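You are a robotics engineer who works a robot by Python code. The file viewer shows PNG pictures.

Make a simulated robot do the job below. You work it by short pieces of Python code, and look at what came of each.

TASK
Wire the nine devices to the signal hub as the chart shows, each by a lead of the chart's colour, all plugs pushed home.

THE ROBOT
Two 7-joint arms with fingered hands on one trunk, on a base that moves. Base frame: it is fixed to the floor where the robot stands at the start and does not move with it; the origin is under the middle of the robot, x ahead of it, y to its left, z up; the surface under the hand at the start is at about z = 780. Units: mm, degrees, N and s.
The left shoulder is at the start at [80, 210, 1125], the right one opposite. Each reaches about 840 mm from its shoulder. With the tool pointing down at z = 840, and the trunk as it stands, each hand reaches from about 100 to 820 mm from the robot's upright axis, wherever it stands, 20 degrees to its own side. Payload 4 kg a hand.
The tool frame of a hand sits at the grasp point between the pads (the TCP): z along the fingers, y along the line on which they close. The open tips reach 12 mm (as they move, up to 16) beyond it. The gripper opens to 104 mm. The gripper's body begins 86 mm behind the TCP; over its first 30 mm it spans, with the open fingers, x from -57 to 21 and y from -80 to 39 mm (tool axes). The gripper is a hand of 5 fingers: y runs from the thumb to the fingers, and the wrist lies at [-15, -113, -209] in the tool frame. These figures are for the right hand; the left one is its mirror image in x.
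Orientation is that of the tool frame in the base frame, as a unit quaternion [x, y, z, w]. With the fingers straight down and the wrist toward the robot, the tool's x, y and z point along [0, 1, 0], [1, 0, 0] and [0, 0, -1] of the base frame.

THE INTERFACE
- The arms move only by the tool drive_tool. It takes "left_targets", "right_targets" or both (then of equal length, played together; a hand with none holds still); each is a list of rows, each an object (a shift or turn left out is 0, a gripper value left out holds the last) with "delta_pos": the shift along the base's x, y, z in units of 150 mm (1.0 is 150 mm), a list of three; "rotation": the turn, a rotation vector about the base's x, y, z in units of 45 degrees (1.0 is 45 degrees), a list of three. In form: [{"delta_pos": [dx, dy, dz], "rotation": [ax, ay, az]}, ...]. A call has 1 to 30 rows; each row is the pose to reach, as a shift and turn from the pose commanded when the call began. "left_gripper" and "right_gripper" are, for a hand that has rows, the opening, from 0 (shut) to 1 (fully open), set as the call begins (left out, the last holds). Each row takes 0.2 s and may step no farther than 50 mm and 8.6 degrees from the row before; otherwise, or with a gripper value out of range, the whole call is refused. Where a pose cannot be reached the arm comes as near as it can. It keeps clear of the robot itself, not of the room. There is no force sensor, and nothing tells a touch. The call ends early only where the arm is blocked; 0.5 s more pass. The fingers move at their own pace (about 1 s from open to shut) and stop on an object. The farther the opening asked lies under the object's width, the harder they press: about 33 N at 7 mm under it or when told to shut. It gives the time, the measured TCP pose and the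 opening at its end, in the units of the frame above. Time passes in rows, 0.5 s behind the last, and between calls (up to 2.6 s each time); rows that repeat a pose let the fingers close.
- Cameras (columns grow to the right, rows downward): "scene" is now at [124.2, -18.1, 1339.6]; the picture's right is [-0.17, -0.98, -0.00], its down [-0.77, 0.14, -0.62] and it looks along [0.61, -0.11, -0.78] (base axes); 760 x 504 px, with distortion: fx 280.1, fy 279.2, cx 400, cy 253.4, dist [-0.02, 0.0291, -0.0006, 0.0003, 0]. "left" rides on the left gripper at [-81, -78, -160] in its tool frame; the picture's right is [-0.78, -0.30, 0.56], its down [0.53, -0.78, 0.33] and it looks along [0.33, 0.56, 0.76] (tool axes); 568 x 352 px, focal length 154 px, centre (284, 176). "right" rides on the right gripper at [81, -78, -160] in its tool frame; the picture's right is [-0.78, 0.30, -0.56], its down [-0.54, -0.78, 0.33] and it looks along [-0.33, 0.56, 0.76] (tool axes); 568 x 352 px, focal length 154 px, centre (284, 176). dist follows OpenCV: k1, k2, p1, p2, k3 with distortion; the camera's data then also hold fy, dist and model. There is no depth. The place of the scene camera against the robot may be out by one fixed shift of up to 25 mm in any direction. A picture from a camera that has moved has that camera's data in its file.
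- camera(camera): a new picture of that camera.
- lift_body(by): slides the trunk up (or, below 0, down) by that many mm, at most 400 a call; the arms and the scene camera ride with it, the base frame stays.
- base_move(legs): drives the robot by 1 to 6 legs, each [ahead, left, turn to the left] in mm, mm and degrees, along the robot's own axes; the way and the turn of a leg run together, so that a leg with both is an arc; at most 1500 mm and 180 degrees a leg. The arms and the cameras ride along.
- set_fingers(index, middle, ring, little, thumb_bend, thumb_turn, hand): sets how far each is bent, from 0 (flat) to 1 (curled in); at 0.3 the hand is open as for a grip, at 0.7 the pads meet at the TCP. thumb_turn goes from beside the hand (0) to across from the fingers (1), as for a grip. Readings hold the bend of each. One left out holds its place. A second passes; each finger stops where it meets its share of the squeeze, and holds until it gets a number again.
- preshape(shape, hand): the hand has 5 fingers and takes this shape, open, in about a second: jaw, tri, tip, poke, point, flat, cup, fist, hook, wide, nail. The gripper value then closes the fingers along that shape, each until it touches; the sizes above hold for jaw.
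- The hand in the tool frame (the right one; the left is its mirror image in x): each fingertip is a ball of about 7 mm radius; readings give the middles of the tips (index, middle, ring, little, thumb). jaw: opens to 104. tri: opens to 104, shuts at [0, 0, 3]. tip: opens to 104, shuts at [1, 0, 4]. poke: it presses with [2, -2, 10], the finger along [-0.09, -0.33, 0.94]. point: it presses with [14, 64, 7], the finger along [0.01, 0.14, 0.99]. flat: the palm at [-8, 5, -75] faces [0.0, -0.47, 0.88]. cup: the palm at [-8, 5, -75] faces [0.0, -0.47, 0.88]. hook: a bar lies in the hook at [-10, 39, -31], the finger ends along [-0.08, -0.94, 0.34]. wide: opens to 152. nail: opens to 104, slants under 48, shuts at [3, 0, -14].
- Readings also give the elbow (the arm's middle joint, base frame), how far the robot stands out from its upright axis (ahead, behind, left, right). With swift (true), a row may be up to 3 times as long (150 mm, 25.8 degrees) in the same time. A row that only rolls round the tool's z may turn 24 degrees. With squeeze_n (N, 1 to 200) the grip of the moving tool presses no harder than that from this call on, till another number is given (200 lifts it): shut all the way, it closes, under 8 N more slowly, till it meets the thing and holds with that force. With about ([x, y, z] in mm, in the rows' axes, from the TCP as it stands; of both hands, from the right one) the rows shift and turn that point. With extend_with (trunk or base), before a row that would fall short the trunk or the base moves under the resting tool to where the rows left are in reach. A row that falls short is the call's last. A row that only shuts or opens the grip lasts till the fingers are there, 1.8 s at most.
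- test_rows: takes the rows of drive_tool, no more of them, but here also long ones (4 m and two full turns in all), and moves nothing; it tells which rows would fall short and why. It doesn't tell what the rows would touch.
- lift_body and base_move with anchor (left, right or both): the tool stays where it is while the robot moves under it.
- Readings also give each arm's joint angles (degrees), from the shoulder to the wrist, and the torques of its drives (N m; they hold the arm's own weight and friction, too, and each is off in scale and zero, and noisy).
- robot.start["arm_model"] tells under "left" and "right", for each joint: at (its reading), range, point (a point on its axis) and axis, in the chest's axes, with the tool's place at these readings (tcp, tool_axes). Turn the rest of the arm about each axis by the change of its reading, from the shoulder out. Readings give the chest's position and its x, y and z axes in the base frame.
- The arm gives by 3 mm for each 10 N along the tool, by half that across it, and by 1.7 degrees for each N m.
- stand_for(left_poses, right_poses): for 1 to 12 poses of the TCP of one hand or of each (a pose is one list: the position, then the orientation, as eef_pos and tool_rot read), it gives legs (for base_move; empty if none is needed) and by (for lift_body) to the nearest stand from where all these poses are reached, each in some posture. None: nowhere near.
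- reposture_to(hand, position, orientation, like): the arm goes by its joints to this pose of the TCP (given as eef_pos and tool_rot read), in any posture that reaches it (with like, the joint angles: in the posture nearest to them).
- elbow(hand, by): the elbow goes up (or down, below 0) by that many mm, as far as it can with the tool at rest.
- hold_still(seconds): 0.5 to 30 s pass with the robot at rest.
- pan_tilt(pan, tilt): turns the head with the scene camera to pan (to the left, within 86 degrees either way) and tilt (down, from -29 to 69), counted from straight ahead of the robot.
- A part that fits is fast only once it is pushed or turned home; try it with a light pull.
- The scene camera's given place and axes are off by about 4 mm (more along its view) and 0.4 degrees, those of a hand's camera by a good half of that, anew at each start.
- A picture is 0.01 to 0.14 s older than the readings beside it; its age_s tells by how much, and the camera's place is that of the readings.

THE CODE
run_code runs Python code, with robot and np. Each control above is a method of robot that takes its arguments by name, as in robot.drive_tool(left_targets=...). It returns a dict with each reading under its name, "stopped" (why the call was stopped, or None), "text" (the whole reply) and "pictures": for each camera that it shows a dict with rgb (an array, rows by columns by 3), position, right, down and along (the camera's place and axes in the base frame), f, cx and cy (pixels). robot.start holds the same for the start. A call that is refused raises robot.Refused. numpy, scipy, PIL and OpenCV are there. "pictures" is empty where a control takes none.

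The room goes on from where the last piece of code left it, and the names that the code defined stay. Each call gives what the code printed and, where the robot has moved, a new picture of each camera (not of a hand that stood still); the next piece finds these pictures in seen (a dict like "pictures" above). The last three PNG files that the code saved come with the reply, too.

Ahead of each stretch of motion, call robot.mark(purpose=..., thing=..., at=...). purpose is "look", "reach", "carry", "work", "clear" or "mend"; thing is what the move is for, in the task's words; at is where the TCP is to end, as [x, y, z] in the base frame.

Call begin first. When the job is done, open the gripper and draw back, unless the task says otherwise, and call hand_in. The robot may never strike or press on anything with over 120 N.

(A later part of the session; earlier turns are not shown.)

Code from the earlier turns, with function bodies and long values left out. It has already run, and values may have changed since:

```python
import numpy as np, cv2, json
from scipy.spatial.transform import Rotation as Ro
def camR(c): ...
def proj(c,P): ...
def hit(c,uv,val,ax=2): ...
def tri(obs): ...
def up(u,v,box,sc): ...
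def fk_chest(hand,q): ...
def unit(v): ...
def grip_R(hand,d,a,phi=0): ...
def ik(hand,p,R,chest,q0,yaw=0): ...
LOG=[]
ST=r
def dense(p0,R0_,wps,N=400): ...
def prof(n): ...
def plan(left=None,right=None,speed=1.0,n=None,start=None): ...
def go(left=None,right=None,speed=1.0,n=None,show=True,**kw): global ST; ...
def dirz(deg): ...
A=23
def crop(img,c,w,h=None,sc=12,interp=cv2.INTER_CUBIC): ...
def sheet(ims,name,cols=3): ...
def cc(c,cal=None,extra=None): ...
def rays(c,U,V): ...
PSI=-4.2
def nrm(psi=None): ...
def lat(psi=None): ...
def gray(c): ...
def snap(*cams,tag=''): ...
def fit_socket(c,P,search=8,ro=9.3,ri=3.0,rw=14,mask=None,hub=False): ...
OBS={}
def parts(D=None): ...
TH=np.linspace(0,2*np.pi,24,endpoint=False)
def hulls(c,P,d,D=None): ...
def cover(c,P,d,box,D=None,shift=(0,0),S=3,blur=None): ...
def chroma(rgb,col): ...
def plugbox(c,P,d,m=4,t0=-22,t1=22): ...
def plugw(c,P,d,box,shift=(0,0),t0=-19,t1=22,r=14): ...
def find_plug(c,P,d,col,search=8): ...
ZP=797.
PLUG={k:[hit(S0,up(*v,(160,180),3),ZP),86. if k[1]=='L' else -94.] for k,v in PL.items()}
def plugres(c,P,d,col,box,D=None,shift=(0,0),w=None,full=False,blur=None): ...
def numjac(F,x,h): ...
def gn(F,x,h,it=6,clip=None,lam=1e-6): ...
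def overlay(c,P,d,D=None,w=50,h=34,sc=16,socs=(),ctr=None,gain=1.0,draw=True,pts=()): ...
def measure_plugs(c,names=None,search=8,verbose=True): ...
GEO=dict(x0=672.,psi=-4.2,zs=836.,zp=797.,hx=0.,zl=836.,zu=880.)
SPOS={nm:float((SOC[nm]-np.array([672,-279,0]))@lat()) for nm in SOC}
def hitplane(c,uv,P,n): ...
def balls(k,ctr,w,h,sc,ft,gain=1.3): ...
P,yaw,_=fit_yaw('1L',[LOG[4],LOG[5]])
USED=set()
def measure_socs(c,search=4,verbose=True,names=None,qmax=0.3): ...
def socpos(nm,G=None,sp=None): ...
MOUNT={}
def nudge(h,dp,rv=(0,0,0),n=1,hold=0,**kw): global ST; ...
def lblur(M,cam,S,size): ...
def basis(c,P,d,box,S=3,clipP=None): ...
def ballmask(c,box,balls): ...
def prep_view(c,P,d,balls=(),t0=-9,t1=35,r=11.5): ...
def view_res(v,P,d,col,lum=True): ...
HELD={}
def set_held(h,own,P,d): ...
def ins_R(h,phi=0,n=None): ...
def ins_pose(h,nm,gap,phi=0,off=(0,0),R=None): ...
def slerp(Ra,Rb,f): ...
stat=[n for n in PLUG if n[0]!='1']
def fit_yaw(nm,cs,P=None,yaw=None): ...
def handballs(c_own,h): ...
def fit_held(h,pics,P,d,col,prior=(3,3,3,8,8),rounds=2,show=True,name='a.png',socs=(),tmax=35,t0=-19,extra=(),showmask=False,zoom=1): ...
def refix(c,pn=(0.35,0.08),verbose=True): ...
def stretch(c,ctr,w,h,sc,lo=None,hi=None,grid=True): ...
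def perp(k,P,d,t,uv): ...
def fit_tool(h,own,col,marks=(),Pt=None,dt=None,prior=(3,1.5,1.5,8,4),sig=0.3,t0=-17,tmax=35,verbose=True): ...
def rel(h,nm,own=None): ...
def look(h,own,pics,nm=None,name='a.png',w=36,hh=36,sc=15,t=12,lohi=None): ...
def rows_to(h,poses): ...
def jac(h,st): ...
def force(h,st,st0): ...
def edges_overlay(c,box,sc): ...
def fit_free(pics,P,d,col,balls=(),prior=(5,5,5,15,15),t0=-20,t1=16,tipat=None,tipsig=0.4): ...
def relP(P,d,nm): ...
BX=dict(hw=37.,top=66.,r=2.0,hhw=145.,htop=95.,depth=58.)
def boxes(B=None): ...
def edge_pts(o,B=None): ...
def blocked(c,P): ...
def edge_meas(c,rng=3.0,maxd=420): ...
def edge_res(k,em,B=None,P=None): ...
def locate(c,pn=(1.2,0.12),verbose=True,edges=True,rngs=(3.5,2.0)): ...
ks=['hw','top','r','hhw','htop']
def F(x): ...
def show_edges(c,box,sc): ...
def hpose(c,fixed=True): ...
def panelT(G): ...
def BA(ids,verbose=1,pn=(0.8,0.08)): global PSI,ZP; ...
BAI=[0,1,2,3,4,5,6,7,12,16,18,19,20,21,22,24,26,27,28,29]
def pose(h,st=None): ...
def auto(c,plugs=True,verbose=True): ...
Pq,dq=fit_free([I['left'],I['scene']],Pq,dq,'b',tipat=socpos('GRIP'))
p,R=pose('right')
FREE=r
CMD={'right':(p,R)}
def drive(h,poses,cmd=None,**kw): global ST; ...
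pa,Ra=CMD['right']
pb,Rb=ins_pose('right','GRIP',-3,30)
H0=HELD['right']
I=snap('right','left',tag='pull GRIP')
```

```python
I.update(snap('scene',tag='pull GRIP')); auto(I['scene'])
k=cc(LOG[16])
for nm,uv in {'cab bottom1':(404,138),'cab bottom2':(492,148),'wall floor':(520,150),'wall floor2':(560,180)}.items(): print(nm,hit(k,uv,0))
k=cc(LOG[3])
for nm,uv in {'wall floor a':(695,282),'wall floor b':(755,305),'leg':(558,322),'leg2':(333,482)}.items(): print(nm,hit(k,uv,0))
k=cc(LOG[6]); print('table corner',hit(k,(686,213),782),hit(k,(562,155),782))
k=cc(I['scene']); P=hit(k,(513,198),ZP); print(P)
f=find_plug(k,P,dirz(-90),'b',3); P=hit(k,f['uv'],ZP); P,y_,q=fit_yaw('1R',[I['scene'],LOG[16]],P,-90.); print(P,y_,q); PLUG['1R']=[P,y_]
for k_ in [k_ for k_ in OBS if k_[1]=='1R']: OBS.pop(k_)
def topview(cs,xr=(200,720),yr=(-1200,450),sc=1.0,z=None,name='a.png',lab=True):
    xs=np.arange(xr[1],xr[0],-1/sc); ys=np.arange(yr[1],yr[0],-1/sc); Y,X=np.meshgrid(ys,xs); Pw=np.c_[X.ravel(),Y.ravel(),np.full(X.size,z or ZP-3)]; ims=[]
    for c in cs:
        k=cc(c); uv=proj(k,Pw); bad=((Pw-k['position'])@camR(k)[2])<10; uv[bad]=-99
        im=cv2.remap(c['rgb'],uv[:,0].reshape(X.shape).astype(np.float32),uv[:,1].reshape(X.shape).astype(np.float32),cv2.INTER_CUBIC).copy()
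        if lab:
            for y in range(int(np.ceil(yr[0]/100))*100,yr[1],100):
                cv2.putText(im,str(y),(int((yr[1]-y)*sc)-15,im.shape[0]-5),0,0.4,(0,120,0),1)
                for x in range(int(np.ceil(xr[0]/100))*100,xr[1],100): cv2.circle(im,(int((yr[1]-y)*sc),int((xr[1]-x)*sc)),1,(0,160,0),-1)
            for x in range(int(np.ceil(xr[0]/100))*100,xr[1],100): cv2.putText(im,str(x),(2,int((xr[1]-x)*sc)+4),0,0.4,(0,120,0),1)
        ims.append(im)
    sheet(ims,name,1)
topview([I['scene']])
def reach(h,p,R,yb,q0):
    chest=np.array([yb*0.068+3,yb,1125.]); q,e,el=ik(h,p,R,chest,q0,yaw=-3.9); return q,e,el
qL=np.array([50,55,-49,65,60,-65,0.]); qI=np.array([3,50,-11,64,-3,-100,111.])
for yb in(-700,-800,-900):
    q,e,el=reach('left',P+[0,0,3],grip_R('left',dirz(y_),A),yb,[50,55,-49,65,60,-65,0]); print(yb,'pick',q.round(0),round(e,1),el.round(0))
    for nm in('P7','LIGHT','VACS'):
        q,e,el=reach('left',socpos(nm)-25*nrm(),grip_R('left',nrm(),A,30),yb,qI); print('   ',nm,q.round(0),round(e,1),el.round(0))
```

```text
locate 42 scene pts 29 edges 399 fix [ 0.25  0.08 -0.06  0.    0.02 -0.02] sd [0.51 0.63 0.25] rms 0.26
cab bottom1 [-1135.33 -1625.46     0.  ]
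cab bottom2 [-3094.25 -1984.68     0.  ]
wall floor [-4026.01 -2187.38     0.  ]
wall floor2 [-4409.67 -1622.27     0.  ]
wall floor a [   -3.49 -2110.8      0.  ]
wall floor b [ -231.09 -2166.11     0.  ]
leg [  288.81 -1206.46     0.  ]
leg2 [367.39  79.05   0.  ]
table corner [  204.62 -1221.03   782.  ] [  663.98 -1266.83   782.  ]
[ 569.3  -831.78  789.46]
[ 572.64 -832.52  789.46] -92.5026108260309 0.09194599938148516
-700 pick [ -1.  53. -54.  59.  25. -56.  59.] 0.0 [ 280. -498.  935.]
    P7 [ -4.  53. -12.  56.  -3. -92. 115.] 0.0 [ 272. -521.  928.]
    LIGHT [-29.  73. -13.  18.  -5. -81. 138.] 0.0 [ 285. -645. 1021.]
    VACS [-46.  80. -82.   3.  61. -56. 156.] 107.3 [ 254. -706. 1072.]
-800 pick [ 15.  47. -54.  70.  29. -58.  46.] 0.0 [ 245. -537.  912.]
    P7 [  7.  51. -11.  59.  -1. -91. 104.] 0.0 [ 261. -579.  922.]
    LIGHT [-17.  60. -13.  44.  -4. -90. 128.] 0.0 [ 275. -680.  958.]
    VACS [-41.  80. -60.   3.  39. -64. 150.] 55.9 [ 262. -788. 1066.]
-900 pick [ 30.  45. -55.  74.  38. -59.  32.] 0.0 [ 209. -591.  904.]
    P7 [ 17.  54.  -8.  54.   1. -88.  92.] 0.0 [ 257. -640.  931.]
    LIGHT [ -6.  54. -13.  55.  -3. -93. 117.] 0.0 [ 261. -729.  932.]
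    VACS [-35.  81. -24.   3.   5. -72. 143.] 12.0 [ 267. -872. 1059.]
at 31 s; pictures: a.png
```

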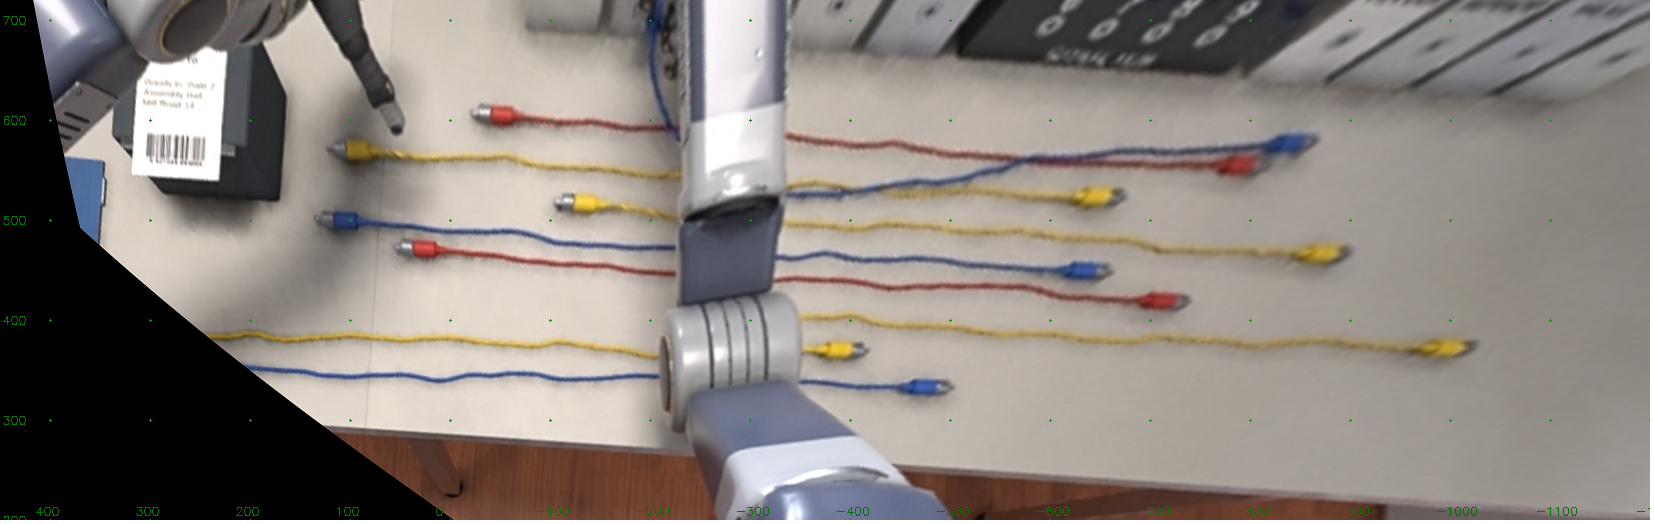

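```python
def Rz(a): return Ro.from_euler('z',a,degrees=True).as_matrix()
def base_now(): return np.array(ST['robot x, y, heading'],float)
def station(yb): return np.array([0.0678*yb,yb,PSI])
def pre(B1,p,R):
    """where a hand must be now to stand at p,R after the base went to B1"""
    B0=base_now(); dR=Rz(B0[2]-B1[2]); return np.r_[B0[:2],0]+dR@(np.array(p,float)-np.r_[B1[:2],0]),dR@R
def base_to(B1):
    global ST
    B0=base_now(); th=B1[2]-B0[2]; v=Rz(-(B0[2]+th/2))@np.r_[B1[:2]-B0[:2],0]
    r=robot.base_move(legs=[[float(v[0]),float(v[1]),float(th) if abs(th)>0.3 else 0.]]); ST=r; print('base',r['robot x, y, heading'],r['stopped'],'t',r['t'],'L',r['left_eef_pos'],'R',r['right_eef_pos']); return r
def rows_for(h,wps,lead=0,speed=0.85,cmd=None,n=None):
    pl=plan(**{h:wps},speed=speed,start={h:cmd} if cmd else None,n=n)[h+'_targets']; return [{'delta_pos':[0,0,0],'rotation':[0,0,0]}]*lead+pl
def both(left=None,right=None,**kw):
    global ST
    n=max(len(x) for x in(left,right) if x is not None); a={}
    if left is not None: a['left_targets']=left+[left[-1]]*(n-len(left))
    if right is not None: a['right_targets']=right+[right[-1]]*(n-len(right))
    r=robot.drive_tool(**a,**kw); ST=r; print('rows',n,'t',r['t'],r['stopped'],*[f"{h} {r[h+'_eef_pos']} w {r[h+'_width']} q {np.round(r[h+'_joint angles'])} el {np.round(r[h+'_elbow'])}" for h in('left','right') if h+'_targets' in a],sep=' '); return r
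B1=station(-800)
pc,Rc=CMD['right']; upv=-(Rc@np.array([-0.39,0,0.92]))
pR,RR=pre(B1,[490,-1090,905],grip_R('right',dirz(76),A)); pL,RL=pre(B1,PLUG['1R'][0]+[-28,0,90],grip_R('left',dirz(PLUG['1R'][1]),A))
rr=rows_for('right',[(pc+upv*30-nrm()*4,Rc),(pc+upv*55-nrm()*35,slerp(Rc,RR,.12)),(pR,RR)],lead=1,cmd=CMD['right'])
print(len(rr),pR,pL)
robot.mark(purpose='clear',thing='blue plug in the GRIPPER VALVE socket',at=pR.tolist())
r=both(right=rr,left=rows_for('left',[(pL,RL)],n=len(rr)),right_gripper=0.25)
I=snap('left','scene','right',tag='GRIP done')
for c in I.values(): auto(c,verbose=False)
S_=socpos('GRIP'); Pq,dq=fit_free([I['left'],I['scene'],I['right']],S_-22.5*nrm(),nrm(),'b'); relP(Pq,dq,'GRIP')
sheet([overlay(cc(I[c]),S_-22.5*nrm(),nrm(),w=w,h=w,sc=sc,gain=1.2) for c,w,sc in(('left',44,10),('scene',28,16),('right',44,10))],'a.png',3)
```

```text
18 [ 561.46 -256.13  905.  ] [599.03   4.4  879.46]
rows 18 t 34.6 None left [598.8, 3.7, 882.4] w 103.7 q [ 26.  70. -79.  84.  47. -61.  68.] el [ 327.  350. 1017.] right [562.5, -258.5, 906.8] w 27.2 q [ 32.  39. -18.  96.  32. -92.  17.] el [ 222. -309.  879.]
GRIP tip along,left,up [8.33 0.18 1.5 ] body [-22.67  -0.2    1.97] yaw 0.7 pitch -0.9
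at 35 s; pictures: scene, right, left, a.png
```

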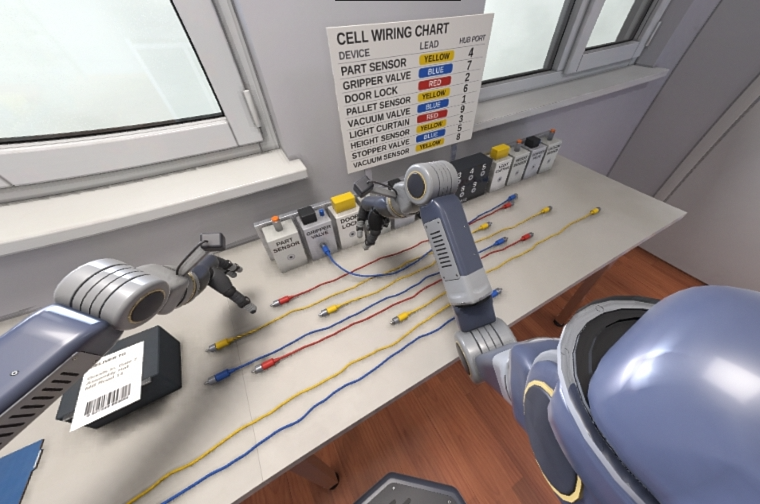

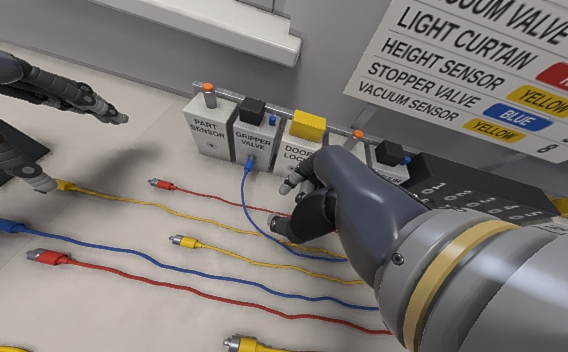

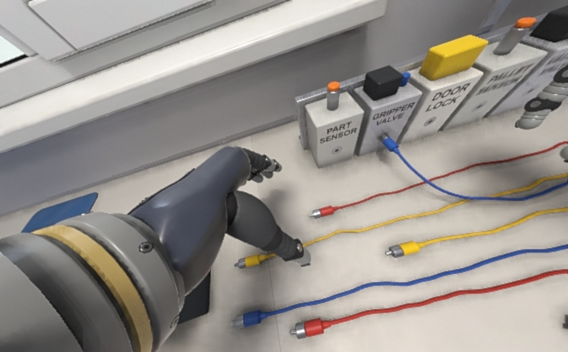

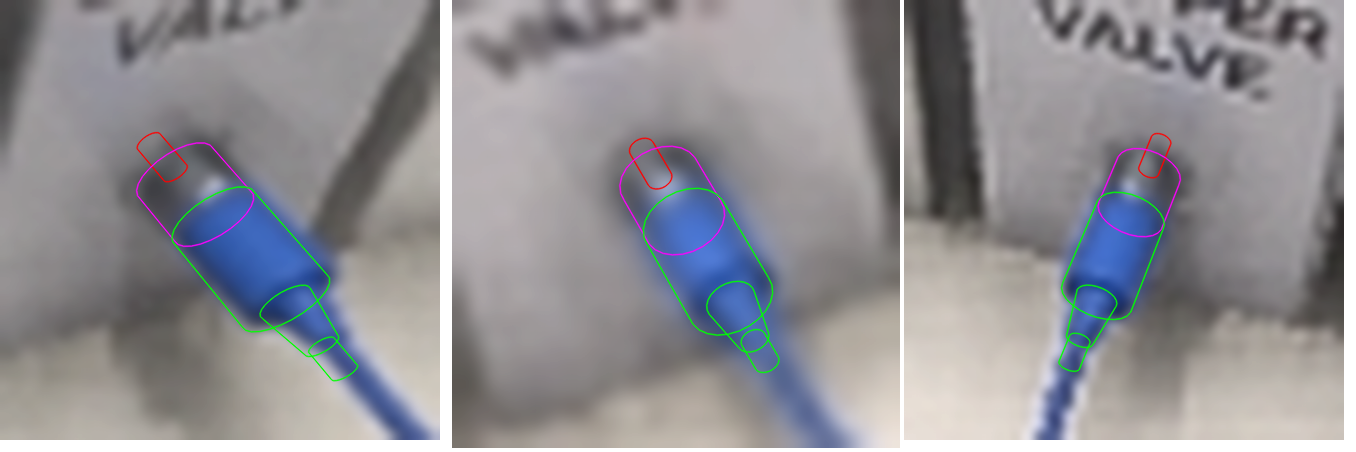

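```python
robot.mark(purpose='reach',thing='right plug of the first blue lead',at=(PLUG['1R'][0]+[0,0,3]).tolist())
ST=robot.preshape(shape='tip',hand='left'); print(ST['left_fingertips'])
r=base_to(B1)
ST=robot.pan_tilt(pan=0,tilt=50)
I=snap('left','right','scene',tag='station -800')
for c in I.values():
    measure_socs(c,search=8,verbose=True); measure_plugs(c,stat,6,verbose=True); locate(c,pn=(3,0.3))
```

```text
[[-0.6, 58.2, 3.1], [8.9, -3.5, -44.9], [25.7, -7.4, -51.6], [37.3, -8.5, -56.6], [-0.5, -59.2, 2.2]]
base [-50.6, -802.7, -3.7] None t 40.0 L [548.8, -834.1, 881.8] R [497.4, -1093.7, 906.3]
46 left HEIGHT [-1.5, 0.4] 0.19 | VACS [-1.1, 0.6] 0.25 | STOP [-1.2, 0.4] 0.22
2R [2.3, -3.3] 0.17 X | 3R [4.6, 3.0] 0.38 X | 4R [1.3, -0.5] 0.06  | 7R [2.0, -1.3] 0.07  | 
locate 46 left pts 5 edges 216 fix [-1.17  0.69 -0.46 -0.05  0.1  -0.2 ] sd [0.48 0.55 0.41] rms 0.27
47 right LIGHT [-0.8, -2.6] 0.25 | HEIGHT [-1.0, -2.8] 0.28 | VACS [-1.7, -2.6] 0.20 | STOP [-1.5, -2.8] 0.28
2R [1.7, 1.2] 0.06  | 4R [2.0, 1.4] 0.05  | 7R [2.1, 0.9] 0.06  | 
locate 47 right pts 7 edges 235 fix [-0.93 -2.26 -0.64  0.13  0.11 -0.15] sd [0.54 0.96 0.46] rms 0.29
48 scene PART [-3.0, 1.2] 0.19 | DOOR [-2.7, 0.5] 0.15 | PALLET [-2.4, 0.3] 0.19 | HEIGHT [-2.5, 0.6] 0.11 | VACS [-2.3, 0.5] 0.18 | STOP [-2.3, 0.6] 0.18
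2L [1.0, -0.4] 0.06  | 2R [1.0, -0.1] 0.06  | 3R [1.2, -0.3] 0.03  | 4L [0.9, 0.4] 0.32 X | 4R [1.2, -0.0] 0.04  | 5R [1.3, -0.3] 0.05  | 6R [1.4, -0.2] 0.04  | 7L [8.1, 6.6] 0.05 X | 8R [1.6, -0.3] 0.04  | 9R [1.6, -0.2] 0.06  | 7R [1.4, -0.2] 0.04  | 
locate 48 scene pts 15 edges 372 fix [-3.49 -1.   -0.6   0.12 -0.07  0.01] sd [0.49 1.   0.3 ] rms 0.28
at 41 s; pictures: scene, right, left
```

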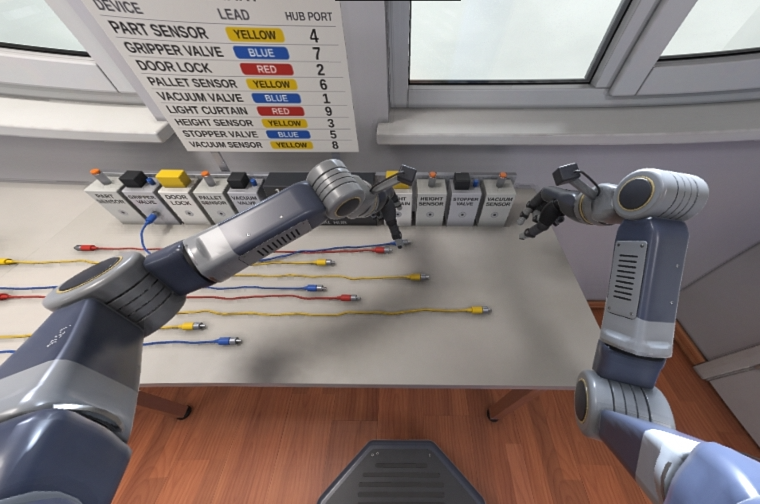

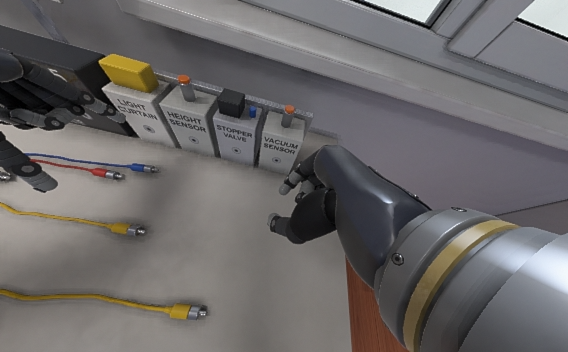

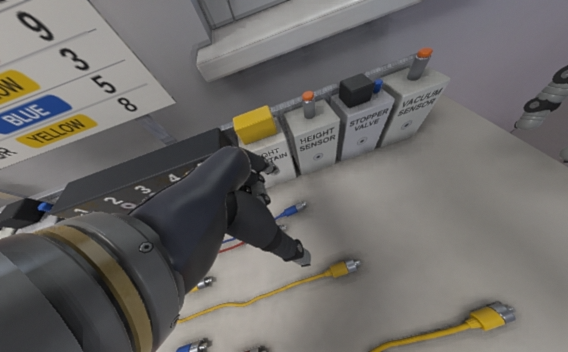

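```python
BAI+=[31,34,43,44,45,46,47,48]
for i in(46,47,48): auto(LOG[i],verbose=False)
BA(BAI)
for i in(46,47,48): auto(LOG[i])
for cs in([I['left']],[I['right']],[I['left'],I['right']]): print(fit_yaw('1R',cs))
P,yaw,_=fit_yaw('1R',[I['left'],I['right']]); PLUG['1R']=[P,yaw]
sheet([overlay(cc(I[c]),P,dirz(yaw),w=56,h=40,sc=10,gain=1.4) for c in('left','right')],'a.png',2)
p,R=hpose(LOG[13]); print('first pick: balls z',[ (p+R@np.array(t))[2] for t in([2,11,4],[0,-11,3])],ZP)
```

```text
Traceback (most recent call last):
  File "code51", line 3, in <module>
    BA(BAI)
    ~~^^^^^
  File "code42", line 16, in BA
    if em is not None and len(em['idx']): EQ[i]=(edge_pts(cc(LOG[i])['position'])[0][em['idx']]-O_)@Rp.T
                                                 ~~~~~~~~~~~~~~~~~~~~~~~~~~~~~~~~~~~^^^^^^^^^^^
IndexError: index 762 is out of bounds for axis 0 with size 762
at 41 s; pictures: none, as the robot has not moved
```

```python
def edge_pts(o,B=None):
    B=B or BX; n,e,z=nrm(),lat(),np.array([0,0,1.]); r=B['r']; Ps=[];Ts=[];Ks=[];Bi=[]
    for bi,(c0,hw,z0,z1) in enumerate(boxes(B)):
        E=[]; hw0=37 if bi<9 else 130; z10=894 if bi<9 else 908; ts=np.arange(-hw0+6,hw0-5,7.)[:,None]; zs=np.arange(790,z10-5,7.)[:,None]; ds=np.arange(6,52,5.)[:,None]
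        for sg in(-1,1):
            E.append((c0+e*sg*hw+z*z1+n*ds,n,e*sg,z)); E.append((c0+e*sg*hw+z*zs,z,e*sg,-n))
        E.append((c0+e*ts+z*z1,e,z,-n)); E.append((c0+e*ts+z*z0,e,-z,-n))
        for pts,t,n1,n2 in E:
            A_=pts-r*(n1+n2); v=o-A_; f1=v@n1>0; f2=v@n2>0; m=np.cross(v,t); m/=np.linalg.norm(m,axis=1)[:,None]; m*=np.sign(m@(n1+n2))[:,None]
            m[f1&f2]=unit(n1+n2); Ps.append(A_+r*m); Ts.append(np.tile(t,(len(A_),1))); Ks.append(np.where(f1&f2,1,np.where(f1|f2,0,-1))+(10 if n1[2]<-0.5 else 0)*((f1|f2))); Bi.append(np.full(len(A_),bi))
    return np.concatenate(Ps),np.concatenate(Ts),np.concatenate(Ks),np.concatenate(Bi)
BX.update(hhw=135.,htop=88.)
def fitdims(ids):
    use=[i for i in ids if LOG[i].get('em') is not None and len(LOG[i]['em']['idx'])]
    def F(x):
        B=dict(BX); B.update(zip(ks,x)); return np.concatenate([edge_res(cc(LOG[i]),LOG[i]['em'],B) for i in use]+[[(x[2]-2)/0.5]])
    x,f,C=gn(F,[BX[k] for k in ks],np.array(0.02),it=4); BX.update(zip(ks,x)); print('dims',x)
for rep in range(3):
    for i in BAI: LOG[i]['em']=edge_meas(LOG[i],2.5)
    fitdims(BAI)
BA(BAI)
for i in(46,47,48): auto(LOG[i])
for cs in([I['left']],[I['right']],[I['left'],I['right']]): print(fit_yaw('1R',cs))
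P,yaw,_=fit_yaw('1R',[I['left'],I['right']]); PLUG['1R']=[P,yaw]
sheet([overlay(cc(I[c]),P,dirz(yaw),w=56,h=40,sc=10,gain=1.4) for c in('left','right')],'a.png',2)
auto(LOG[13],verbose=False); p,R=hpose(LOG[13]); print('first pick: balls z',[ (p+R@np.array(t))[2] for t in([2,11,4],[0,-11,3])],ZP)
```

```text
dims [ 37.    68.37   2.08 134.52  87.54]
dims [ 37.    68.4    2.07 134.43  87.42]
dims [ 37.    68.41   2.07 134.4   87.35]
left [-0.07 -1.6   3.82  0.14 -0.08  0.08] +- [0.52 0.62 0.94 0.07 0.06 0.05]
right [ 1.58  0.27  1.71  0.26  0.24 -0.03] +- [0.45 0.38 0.85 0.04 0.03 0.04]
scene [-1.51 -2.88  8.8   0.59  0.2   0.03] +- [1.51 2.41 2.88 0.05 0.04 0.04]
shift [ 9.04  0.73 -3.94] pp -0.46
{'x0': (679.16, 0.39), 'psi': (-3.9, 0.04), 'zs': (826.31, 0.88), 'zp': (789.29, 0.88), 'hx': (-0.16, 0.11), 'zl': (821.29, 0.89), 'zu': (876.25, 0.88), 'sc': (-363.01, 0.34), 'gap': (192.17, 0.1), 'dp': (84.87, 0.04), 'hp': (49.93, 0.05)}
fix sd [0.47 0.5  0.39 0.03 0.02 0.03]
locate 46 left pts 5 edges 208 fix [-1.15  1.05  0.35 -0.   -0.05  0.03] sd [0.37 0.44 0.33] rms 0.28
locate 47 right pts 7 edges 226 fix [-0.91 -1.12 -0.37 -0.03  0.09 -0.07] sd [0.38 0.56 0.34] rms 0.26
locate 48 scene pts 15 edges 359 fix [-1.03 -0.13 -0.02  0.05  0.   -0.  ] sd [0.43 0.71 0.28] rms 0.24
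(array([ 574.42, -832.29,  789.29]), np.float64(-87.24294475510325), np.float64(0.07680477962638227))
(array([ 574.56, -831.96,  789.29]), np.float64(-87.24743893863348), np.float64(0.08753935493463459))
(array([ 574.45, -832.13,  789.29]), np.float64(-87.48076971713427), np.float64(0.0832687179692219))
first pick: balls z [np.float64(790.1395706736699), np.float64(790.2968072757903)] 789.2942631853052
at 41 s; pictures: a.png
```

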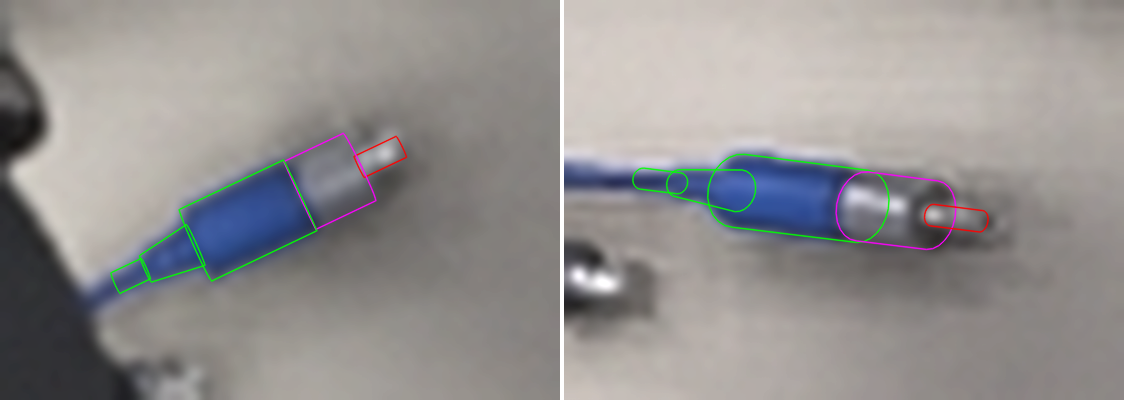

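```python
PC={'right':np.array([1.,-0.3,3.5]),'left':np.array([-1.,-0.3,3.5])}
def pick_pose(h,nm,dz=-1.8,t=0,a=None):
    P,yaw=PLUG[nm]; R=grip_R(h,dirz(yaw),a or A); return P+dirz(yaw)*t+[0,0,dz]-R@PC[h],R
def descend(h,nm,dz=-1.8,t=0,w=0.25,a=None,**kw):
    global FREE
    pg,Rg=pick_pose(h,nm,dz,t,a); p0,R0_=pose(h); FREE=ST
    robot.mark(purpose='reach',thing=kw.pop('thing','plug of a lead'),at=pg.round(1).tolist())
    rows=rows_for(h,[(pg+(p0-pg)*[.08,.08,0]+[0,0,30],Rg),(pg,Rg)],speed=0.42)
    r=both(**{h:rows,h+'_gripper':w}); CMD[h]=(pg,Rg); o='left' if h=='right' else 'right'
    I=snap(h,o,tag='at '+nm)
    for c in I.values(): auto(c,verbose=False)
    p,R=pose(h); P,yaw=PLUG[nm]; q=p+R@PC[h]-P; d=dirz(yaw); print('pinch-plug along,side,up',np.array([q@d,q@np.cross([0,0,1.],d),q[2]]),'F',force(h,r,FREE)[0],r[h+'_fingertips'][0],r[h+'_fingertips'][4])
    ft=[p+R@np.array(r[h+'_fingertips'][i]) for i in(0,4)]
    sheet([overlay(cc(I[c]),P,dirz(yaw),w=60,h=50,sc=8,pts=ft,gain=1.4) for c in(h,o)],'a.png',2); return I
I=descend('left','1R',thing='right plug of the first blue lead')
```

```text
rows 8 t 43.4 None left [575.2, -830.4, 792.0] w 23.9 q [ 23.  62. -83.  73.  37. -51.  71.] el [ 284. -490.  982.]
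pinch-plug along,side,up [-0.33 -1.24 -0.7 ] F [-2.85  1.2   1.78] [-2.3, 11.9, 2.1] [-0.5, -14.8, 1.3]
at 43 s; pictures: scene, left, a.png
```

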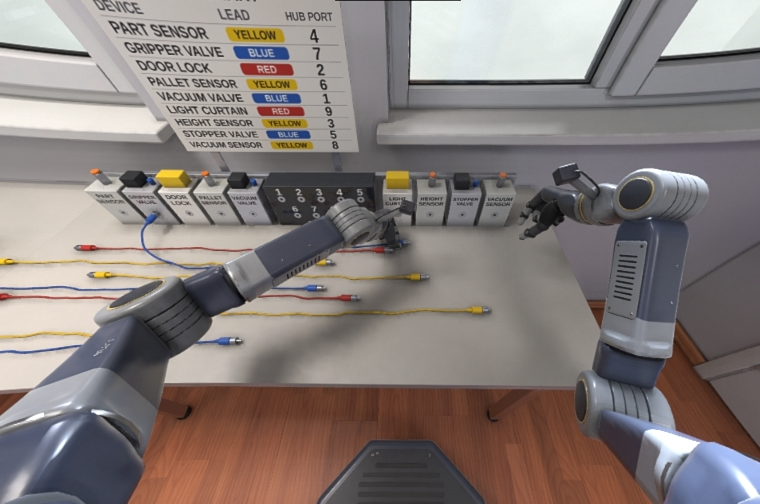

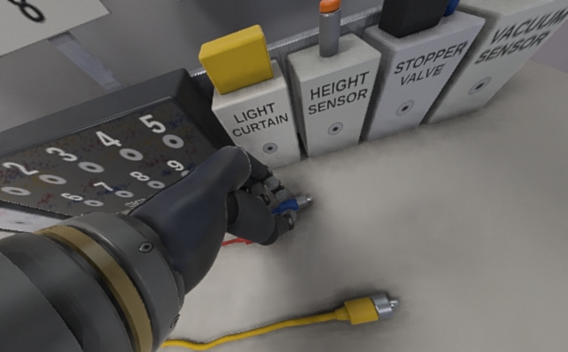

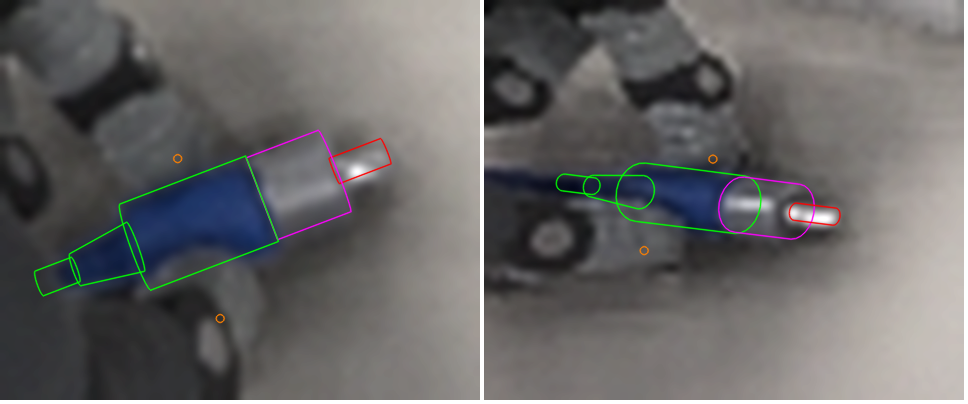

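```python
def fakecam(h,p,R):
    m,Rm=MOUNT[h]; Rc=Rm@R.T; return dict(position=p+R@m,right=Rc[0],down=Rc[1],along=Rc[2],f=153.9,cx=283.5,cy=175.5,cam=h)
def obs_pose(h,nm,back=105,side=200,z=880,yaw=25,a=None):
    sg=1 if h=='left' else -1; p=socpos(nm)-nrm()*back+lat()*sg*side; p[2]=z
    return p,grip_R(h,dirz(PSI-sg*90+sg*yaw),a or A)
for back,side,z,yw,a in[(130,231,890,14,23),(100,200,875,14,23),(100,200,875,30,23),(90,200,870,30,10),(90,180,865,35,10),(90,220,865,30,0),(90,200,865,20,0),(90,200,865,40,23)]:
    p,R=obs_pose('right','P7',back,side,z,yw,a); k=fakecam('right',p,R); T=socpos('P7')-5*nrm(); u=proj(k,T)[0]; ja=proj(k,T+nrm())[0]-u; n_=unit([-ja[1],ja[0]])
    print((back,side,z,yw,a),'px',u,'up',round((proj(k,T+[0,0,1])[0]-u)@n_,2),'lat',round((proj(k,T+lat())[0]-u)@n_,2),'dir',panelT(GEO)[1]@unit(k['position']-T),'cam',panelT(GEO)[1]@(k['position']-T))
```

```text
(130, 231, 890, 14, 23) px [156.49 136.69] up -0.44 lat -0.55 dir [-0.53 -0.53  0.66] cam [-197.57 -199.12  247.88]
(100, 200, 875, 14, 23) px [163.4  146.52] up -0.44 lat -0.6 dir [-0.5  -0.51  0.7 ] cam [-167.57 -168.12  232.88]
(100, 200, 875, 30, 23) px [130.34 173.88] up -0.51 lat -0.8 dir [-0.49 -0.47  0.73] cam [-155.97 -149.35  232.88]
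(90, 200, 870, 30, 10) px [ 93.69 154.39] up -0.64 lat -1.23 dir [-0.45 -0.41  0.79] cam [-125.99 -114.74  220.28]
(90, 180, 865, 35, 10) px [104.08 165.31] up -0.54 lat -1.28 dir [-0.45 -0.35  0.82] cam [-118.4   -91.49  215.28]
(90, 220, 865, 30, 0) px [105.25 177.38] up -0.66 lat -0.87 dir [-0.46 -0.54  0.71] cam [-145.97 -169.35  222.88]
(90, 200, 865, 20, 0) px [144.93 156.44] up -0.51 lat -0.7 dir [-0.49 -0.51  0.71] cam [-153.84 -160.7   222.88]
(90, 200, 865, 40, 23) px [103.91 201.76] up -0.65 lat -1.03 dir [-0.46 -0.47  0.75] cam [-136.25 -139.53  222.88]
at 43 s; pictures: none, as the robot has not moved
```

```python
NOM={'right':(np.array([2.,-1,4.]),unit([0.923,-0.02,0.385])),'left':(np.array([-2.,-1,4.]),unit([-0.923,-0.02,0.385]))}
def close(h,sq=20):
    global ST
    r=robot.drive_tool(**{h+'_targets':[{'delta_pos':[0,0,0],'rotation':[0,0,0]}],h+'_gripper':0.0,'squeeze_n':sq}); ST=r; HELD[h]=NOM[h]
    print('closed t',r['t'],'w',r[h+'_width'],r[h+'_fingertips'][0],r[h+'_fingertips'][4]); return r
r=close('left')
p0,Ra=CMD['left']; p1,Rb=ins_pose('left','P7',14,phi=30)
wps=[(p0+[0,0,22],Ra),(np.array([560,-740,870.]),slerp(Ra,Rb,0.4)),(np.array([548,-600,860.]),slerp(Ra,Rb,.85)),(p1-nrm()*22+[0,0,4],Rb),(p1,Rb)]
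rl=rows_for('left',wps,cmd=CMD['left'],speed=0.85); po,Rob=obs_pose('right','P7',100,215,880,25); pr,Rr_=pose('right')
rr=rows_for('right',[(po,Rob)],lead=7,n=len(rl)-7)
print(len(rl),robot.test_rows(left_targets=rl,right_targets=rr)['text'][:100])
robot.mark(purpose='carry',thing='blue plug to hub port 7',at=p1.round(1).tolist())
r=both(left=rl,right=rr); FREE=r
def check(h,nm,col,marks=(),prior=(3,1.5,1,8,3),tmax=35,scene=False,Pt=None,dt=None,t=8):
    global I
    o='left' if h=='right' else 'right'; I=snap(h,o,'scene',tag='pre '+nm)
    for c in I.values(): auto(c,verbose=False)
    print('fix',I[h]['fix'],I[o]['fix'],'tips',ST[h+'_fingertips'][0],ST[h+'_fingertips'][4],'w',ST[h+'_width'])
    HELD[h]=fit_tool(h,I[h],col,prior=prior,tmax=tmax,Pt=Pt,dt=dt); rel(h,nm,I[h])
    look(h,I[h],[I[h],I[o]]+([I['scene']] if scene else []),nm,w=44,hh=38,sc=13,t=t)
    k=cc(I[o]); T=socpos(nm); u=proj(k,T)[0]; print('obs px',u,'per mm: along',proj(k,T+nrm())[0]-u,'left',proj(k,T+lat())[0]-u,'up',proj(k,T+[0,0,1])[0]-u)
check('left','P7','b')
```

```text
closed t 44.1 w 9.3 [-1.5, 11.5, 5.0] [-0.6, -14.2, 4.3]
18 every row is in reach
left fingertips at the last pose, as now bent (base frame): [[612.0, -603.0, 8
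rows 18 t 48.9 None left [608.9, -612.1, 825.1] w 9.1 q [ 32.  62. -63.  68.  38. -89. 127.] el [ 265. -460.  976.] right [541.6, -825.2, 879.5] w 27.2 q [ -6.  43. -31.  86.  -2. -88.  70.] el [  210. -1018.   892.]
fix [ 1.3  -0.77 -0.23 -0.06 -0.04 -0.04] [-1.44  0.51 -1.89 -0.05 -0.03  0.04] tips [-1.0, 10.4, 4.4] [-3.5, -12.9, 2.6] w 9.1
dx [0.78 1.84 0.25 9.11 0.22] P [-2.85  0.83  4.08] d [-91.55  13.85  37.78] tip [-31.23   5.12  15.79] marks []
P7 tip along,left,up [-12.4    5.15  -3.81] yaw 8.0 pitch -4.2
obs px [130.99 160.84] per mm: along [ 0.24 -0.52] left [-0.78 -0.02] up [-0.4  -0.38]
at 49 s; pictures: scene, right, left, a.png
```

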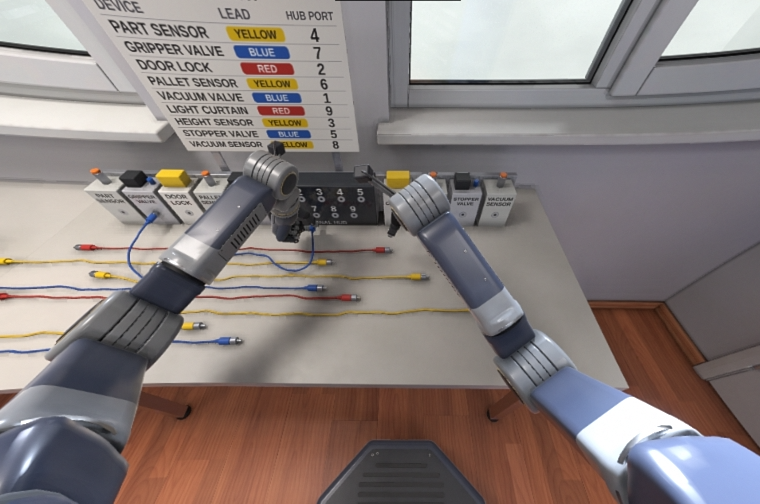

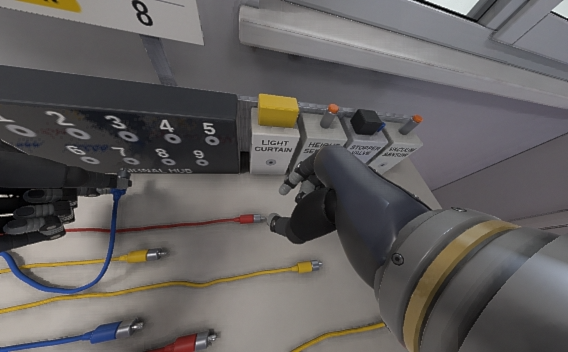

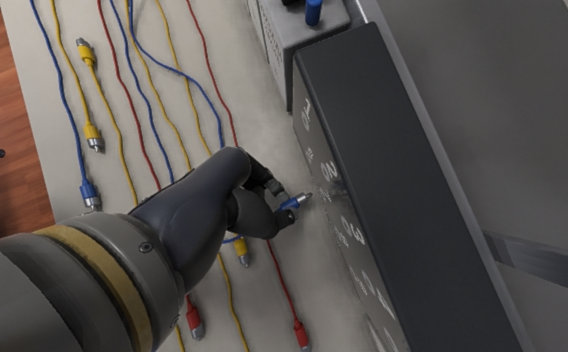

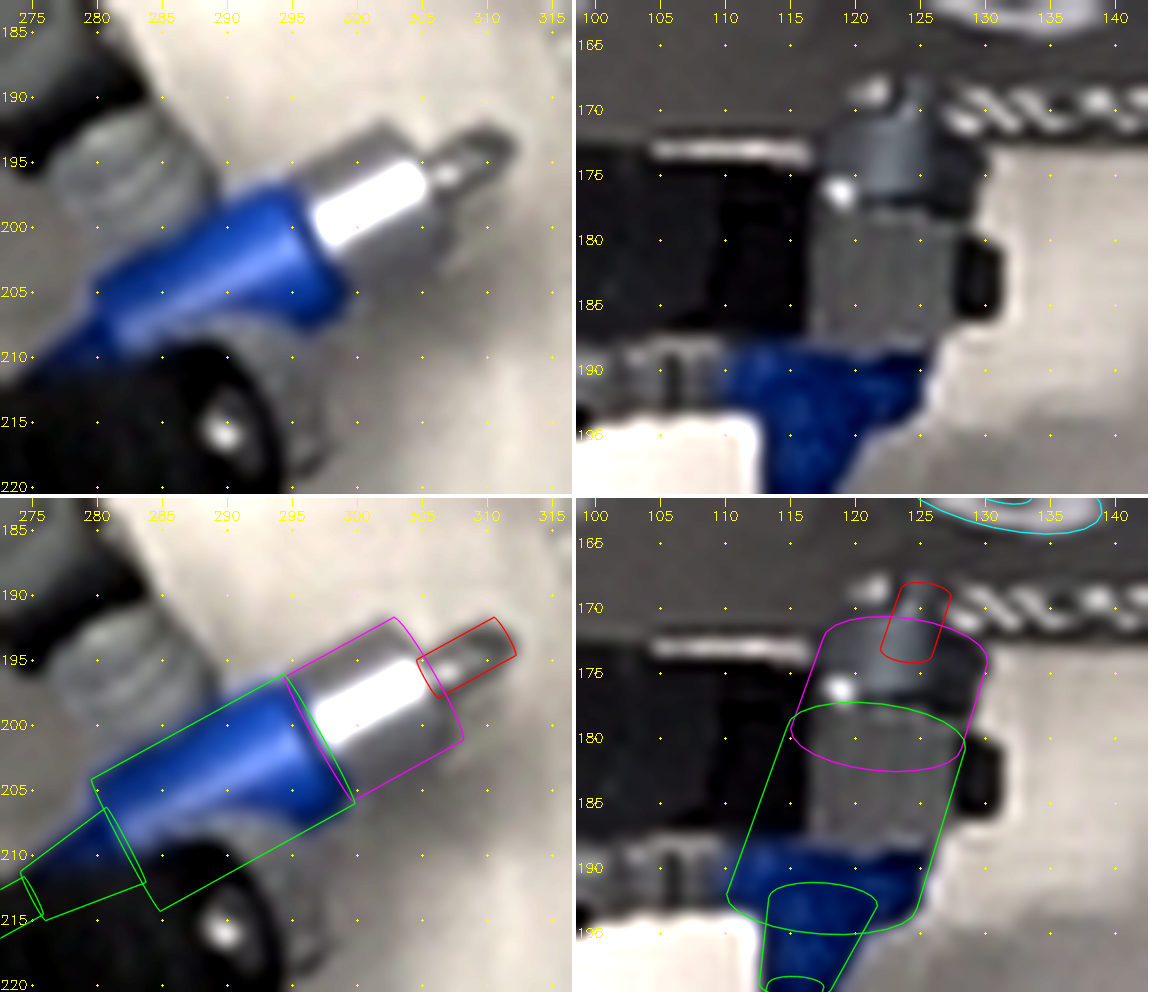

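```python
def align(h,nm,col,gap=2.5,phi=30,n=3,**kw):
    global FREE
    p1,Rb=ins_pose(h,nm,gap,phi); r=both(**{h:rows_for(h,[(p1,Rb)],n=n)}); FREE=r
    check(h,nm,col,**kw)
def ports_view(c,nm,name='b.png',w=70,h=110,sc=6):
    k=cc(c); ctr=proj(k,socpos(nm))[0]; a=stretch(c,ctr,w,h,sc,grid=False); b=a.copy(); x0=int(round(ctr[0]))-w//2;y0=int(round(ctr[1]))-h//2
    for n in SPOS:
        if np.linalg.norm(socpos(n)-socpos(nm))<140: cv2.polylines(b,[np.round(((proj(k,socpos(n)+9.3*(np.outer(np.cos(TH),lat())+np.outer(np.sin(TH),[0,0,1.])))-[x0,y0]+0.5)*sc-0.5)*16).astype(np.int32)],True,(0,255,255),1,cv2.LINE_AA,4)
    sheet([a,b],name,2)
ports_view(I['left'],'P7'); print([k for k in OBS if k[0]==I['left']['id']],np.sqrt(np.diag(I['left']['C'])))
align('left','P7','b',prior=(3,1.5,0.7,8,2))
```

```text
[] [0.34 0.68 0.79 0.11 0.11 0.07]
rows 3 t 50.0 None left [618.6, -612.6, 825.3] w 8.3 q [ 35.  62. -65.  69.  39. -82. 120.] el [ 256. -452.  977.]
fix [ 0.69 -0.55 -1.02  0.03  0.07  0.05] [-1.35  1.08 -1.14 -0.1   0.01  0.08] tips [-1.0, 10.4, 4.4] [-3.5, -12.9, 2.6] w 8.3
dx [-0.05  0.09 -0.12 -0.31 -0.11] P [-2.75  0.92  4.16] d [-91.54  13.32  37.99] tip [-31.12   5.04  15.94] marks []
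P7 tip along,left,up [-2.57 -0.89  1.11] yaw -0.0 pitch -0.2
obs px [130.27 160.88] per mm: along [ 0.24 -0.53] left [-0.79 -0.02] up [-0.41 -0.38]
at 50 s; pictures: scene, left, b.png, a.png
```

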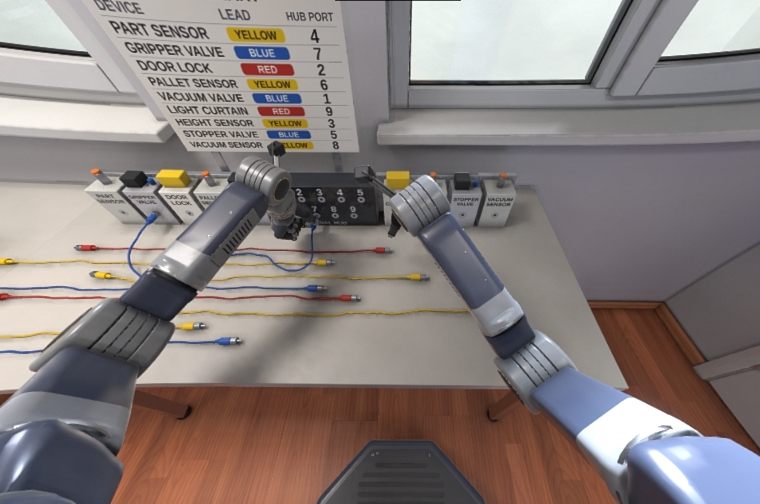

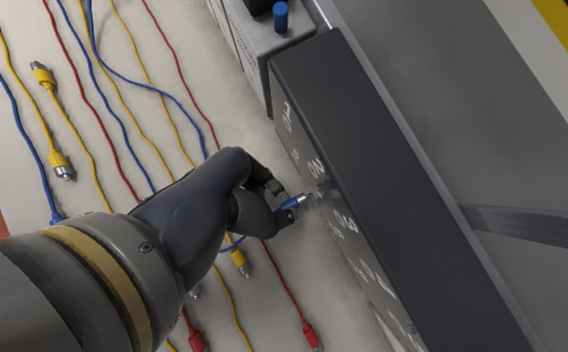

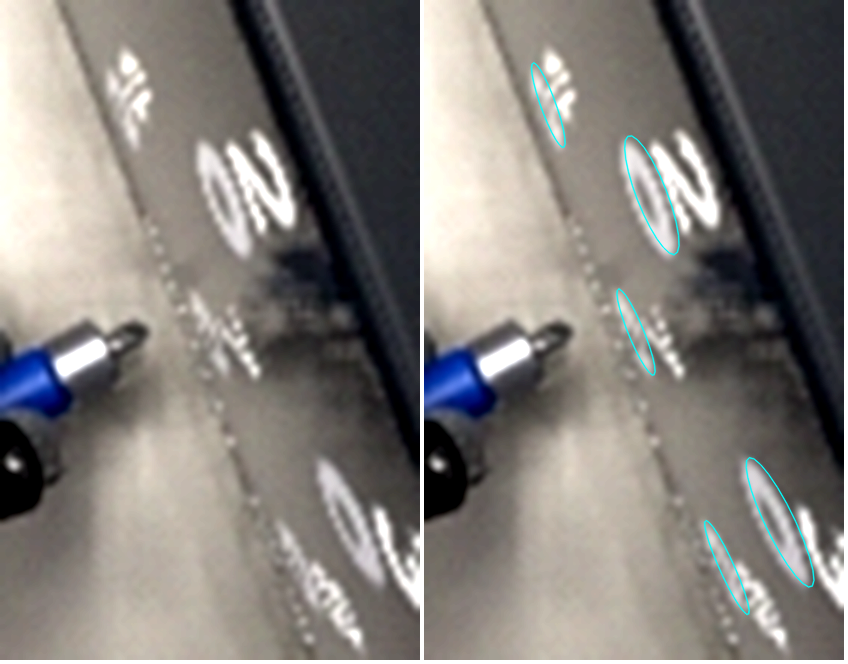

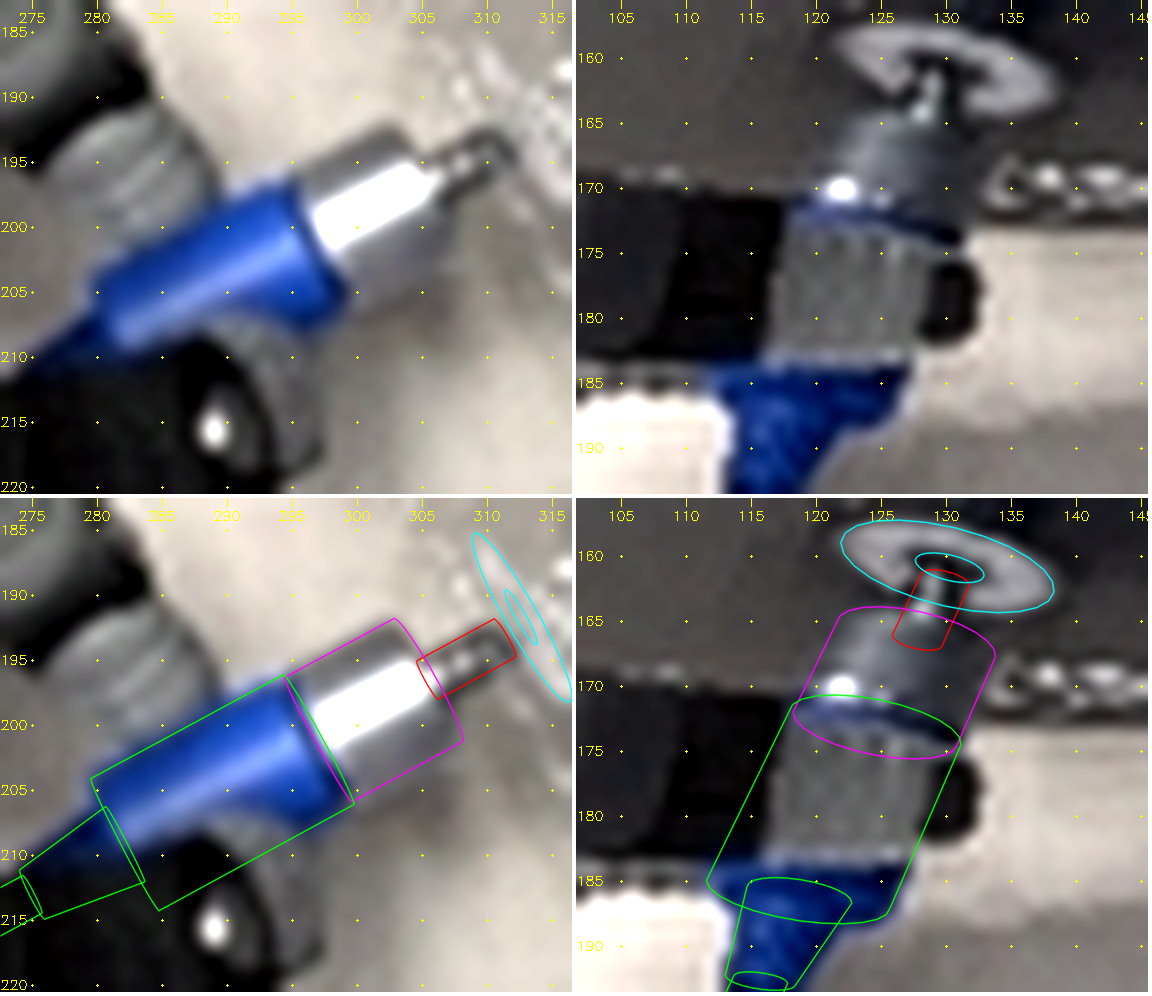

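```python
def pushcheck(h,nm,col,tag,prior=(6,3,1,15,2),t=8):
    global I
    o='left' if h=='right' else 'right'; I=snap(h,o,tag=tag+' '+nm)
    for c in I.values(): auto(c,verbose=False)
    H0=HELD[h]; print('hand:',end=' '); rel(h,nm,I[h]); HELD[h]=fit_tool(h,I[h],col,tmax=20,prior=prior); print('plug:',end=' '); o_=rel(h,nm,I[h])
    look(h,I[h],[I[h],I[o]],nm,w=44,hh=34,sc=11,t=t); HELD[h]=H0; return o_
def push(h,nm,col,phi=30,gaps=(2,0,-2.5,-5.5,-9,-12.5,-15.5),ff=0.2,cmd=None,up=0,side=0):
    sg=1 if h=='right' else -1
    robot.mark(purpose='work',thing='plug into '+NAME[nm],at=ins_pose(h,nm,-8.5,phi)[0].round(1).tolist())
    r=drive(h,[ins_pose(h,nm,g,phi,off=(side+sg*ff*max(0,-g-2),up)) for g in gaps],cmd=cmd)
    return pushcheck(h,nm,col,'push')
NAME={'PART':'PART SENSOR','GRIP':'GRIPPER VALVE','DOOR':'DOOR LOCK','PALLET':'PALLET SENSOR','VACV':'VACUUM VALVE','LIGHT':'LIGHT CURTAIN','HEIGHT':'HEIGHT SENSOR','STOP':'STOPPER VALVE','VACS':'VACUUM SENSOR'}
NAME.update({'P%d'%i:'hub port %d'%i for i in range(1,10)})
USED.add('P7'); push('left','P7','b')
```

```text
left t 51.9 None w 7.3 tips [-1.0, 10.4, 4.4] [1.9, -9.7, 1.9] F [10.97 -4.18  0.63]
hand: P7 tip along,left,up [ 9.54  0.67 -2.  ] yaw -0.1 pitch -0.9
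dx [-6.04  1.03 -0.03  1.54  0.36] P [2.92 1.13 1.85] d [-91.42  15.98  37.25] tip [-25.42   6.09  13.39] marks []
plug: P7 tip along,left,up [ 3.48  2.39 -2.7 ] yaw 1.4 pitch -1.3
at 52 s; pictures: scene, left, a.png
```

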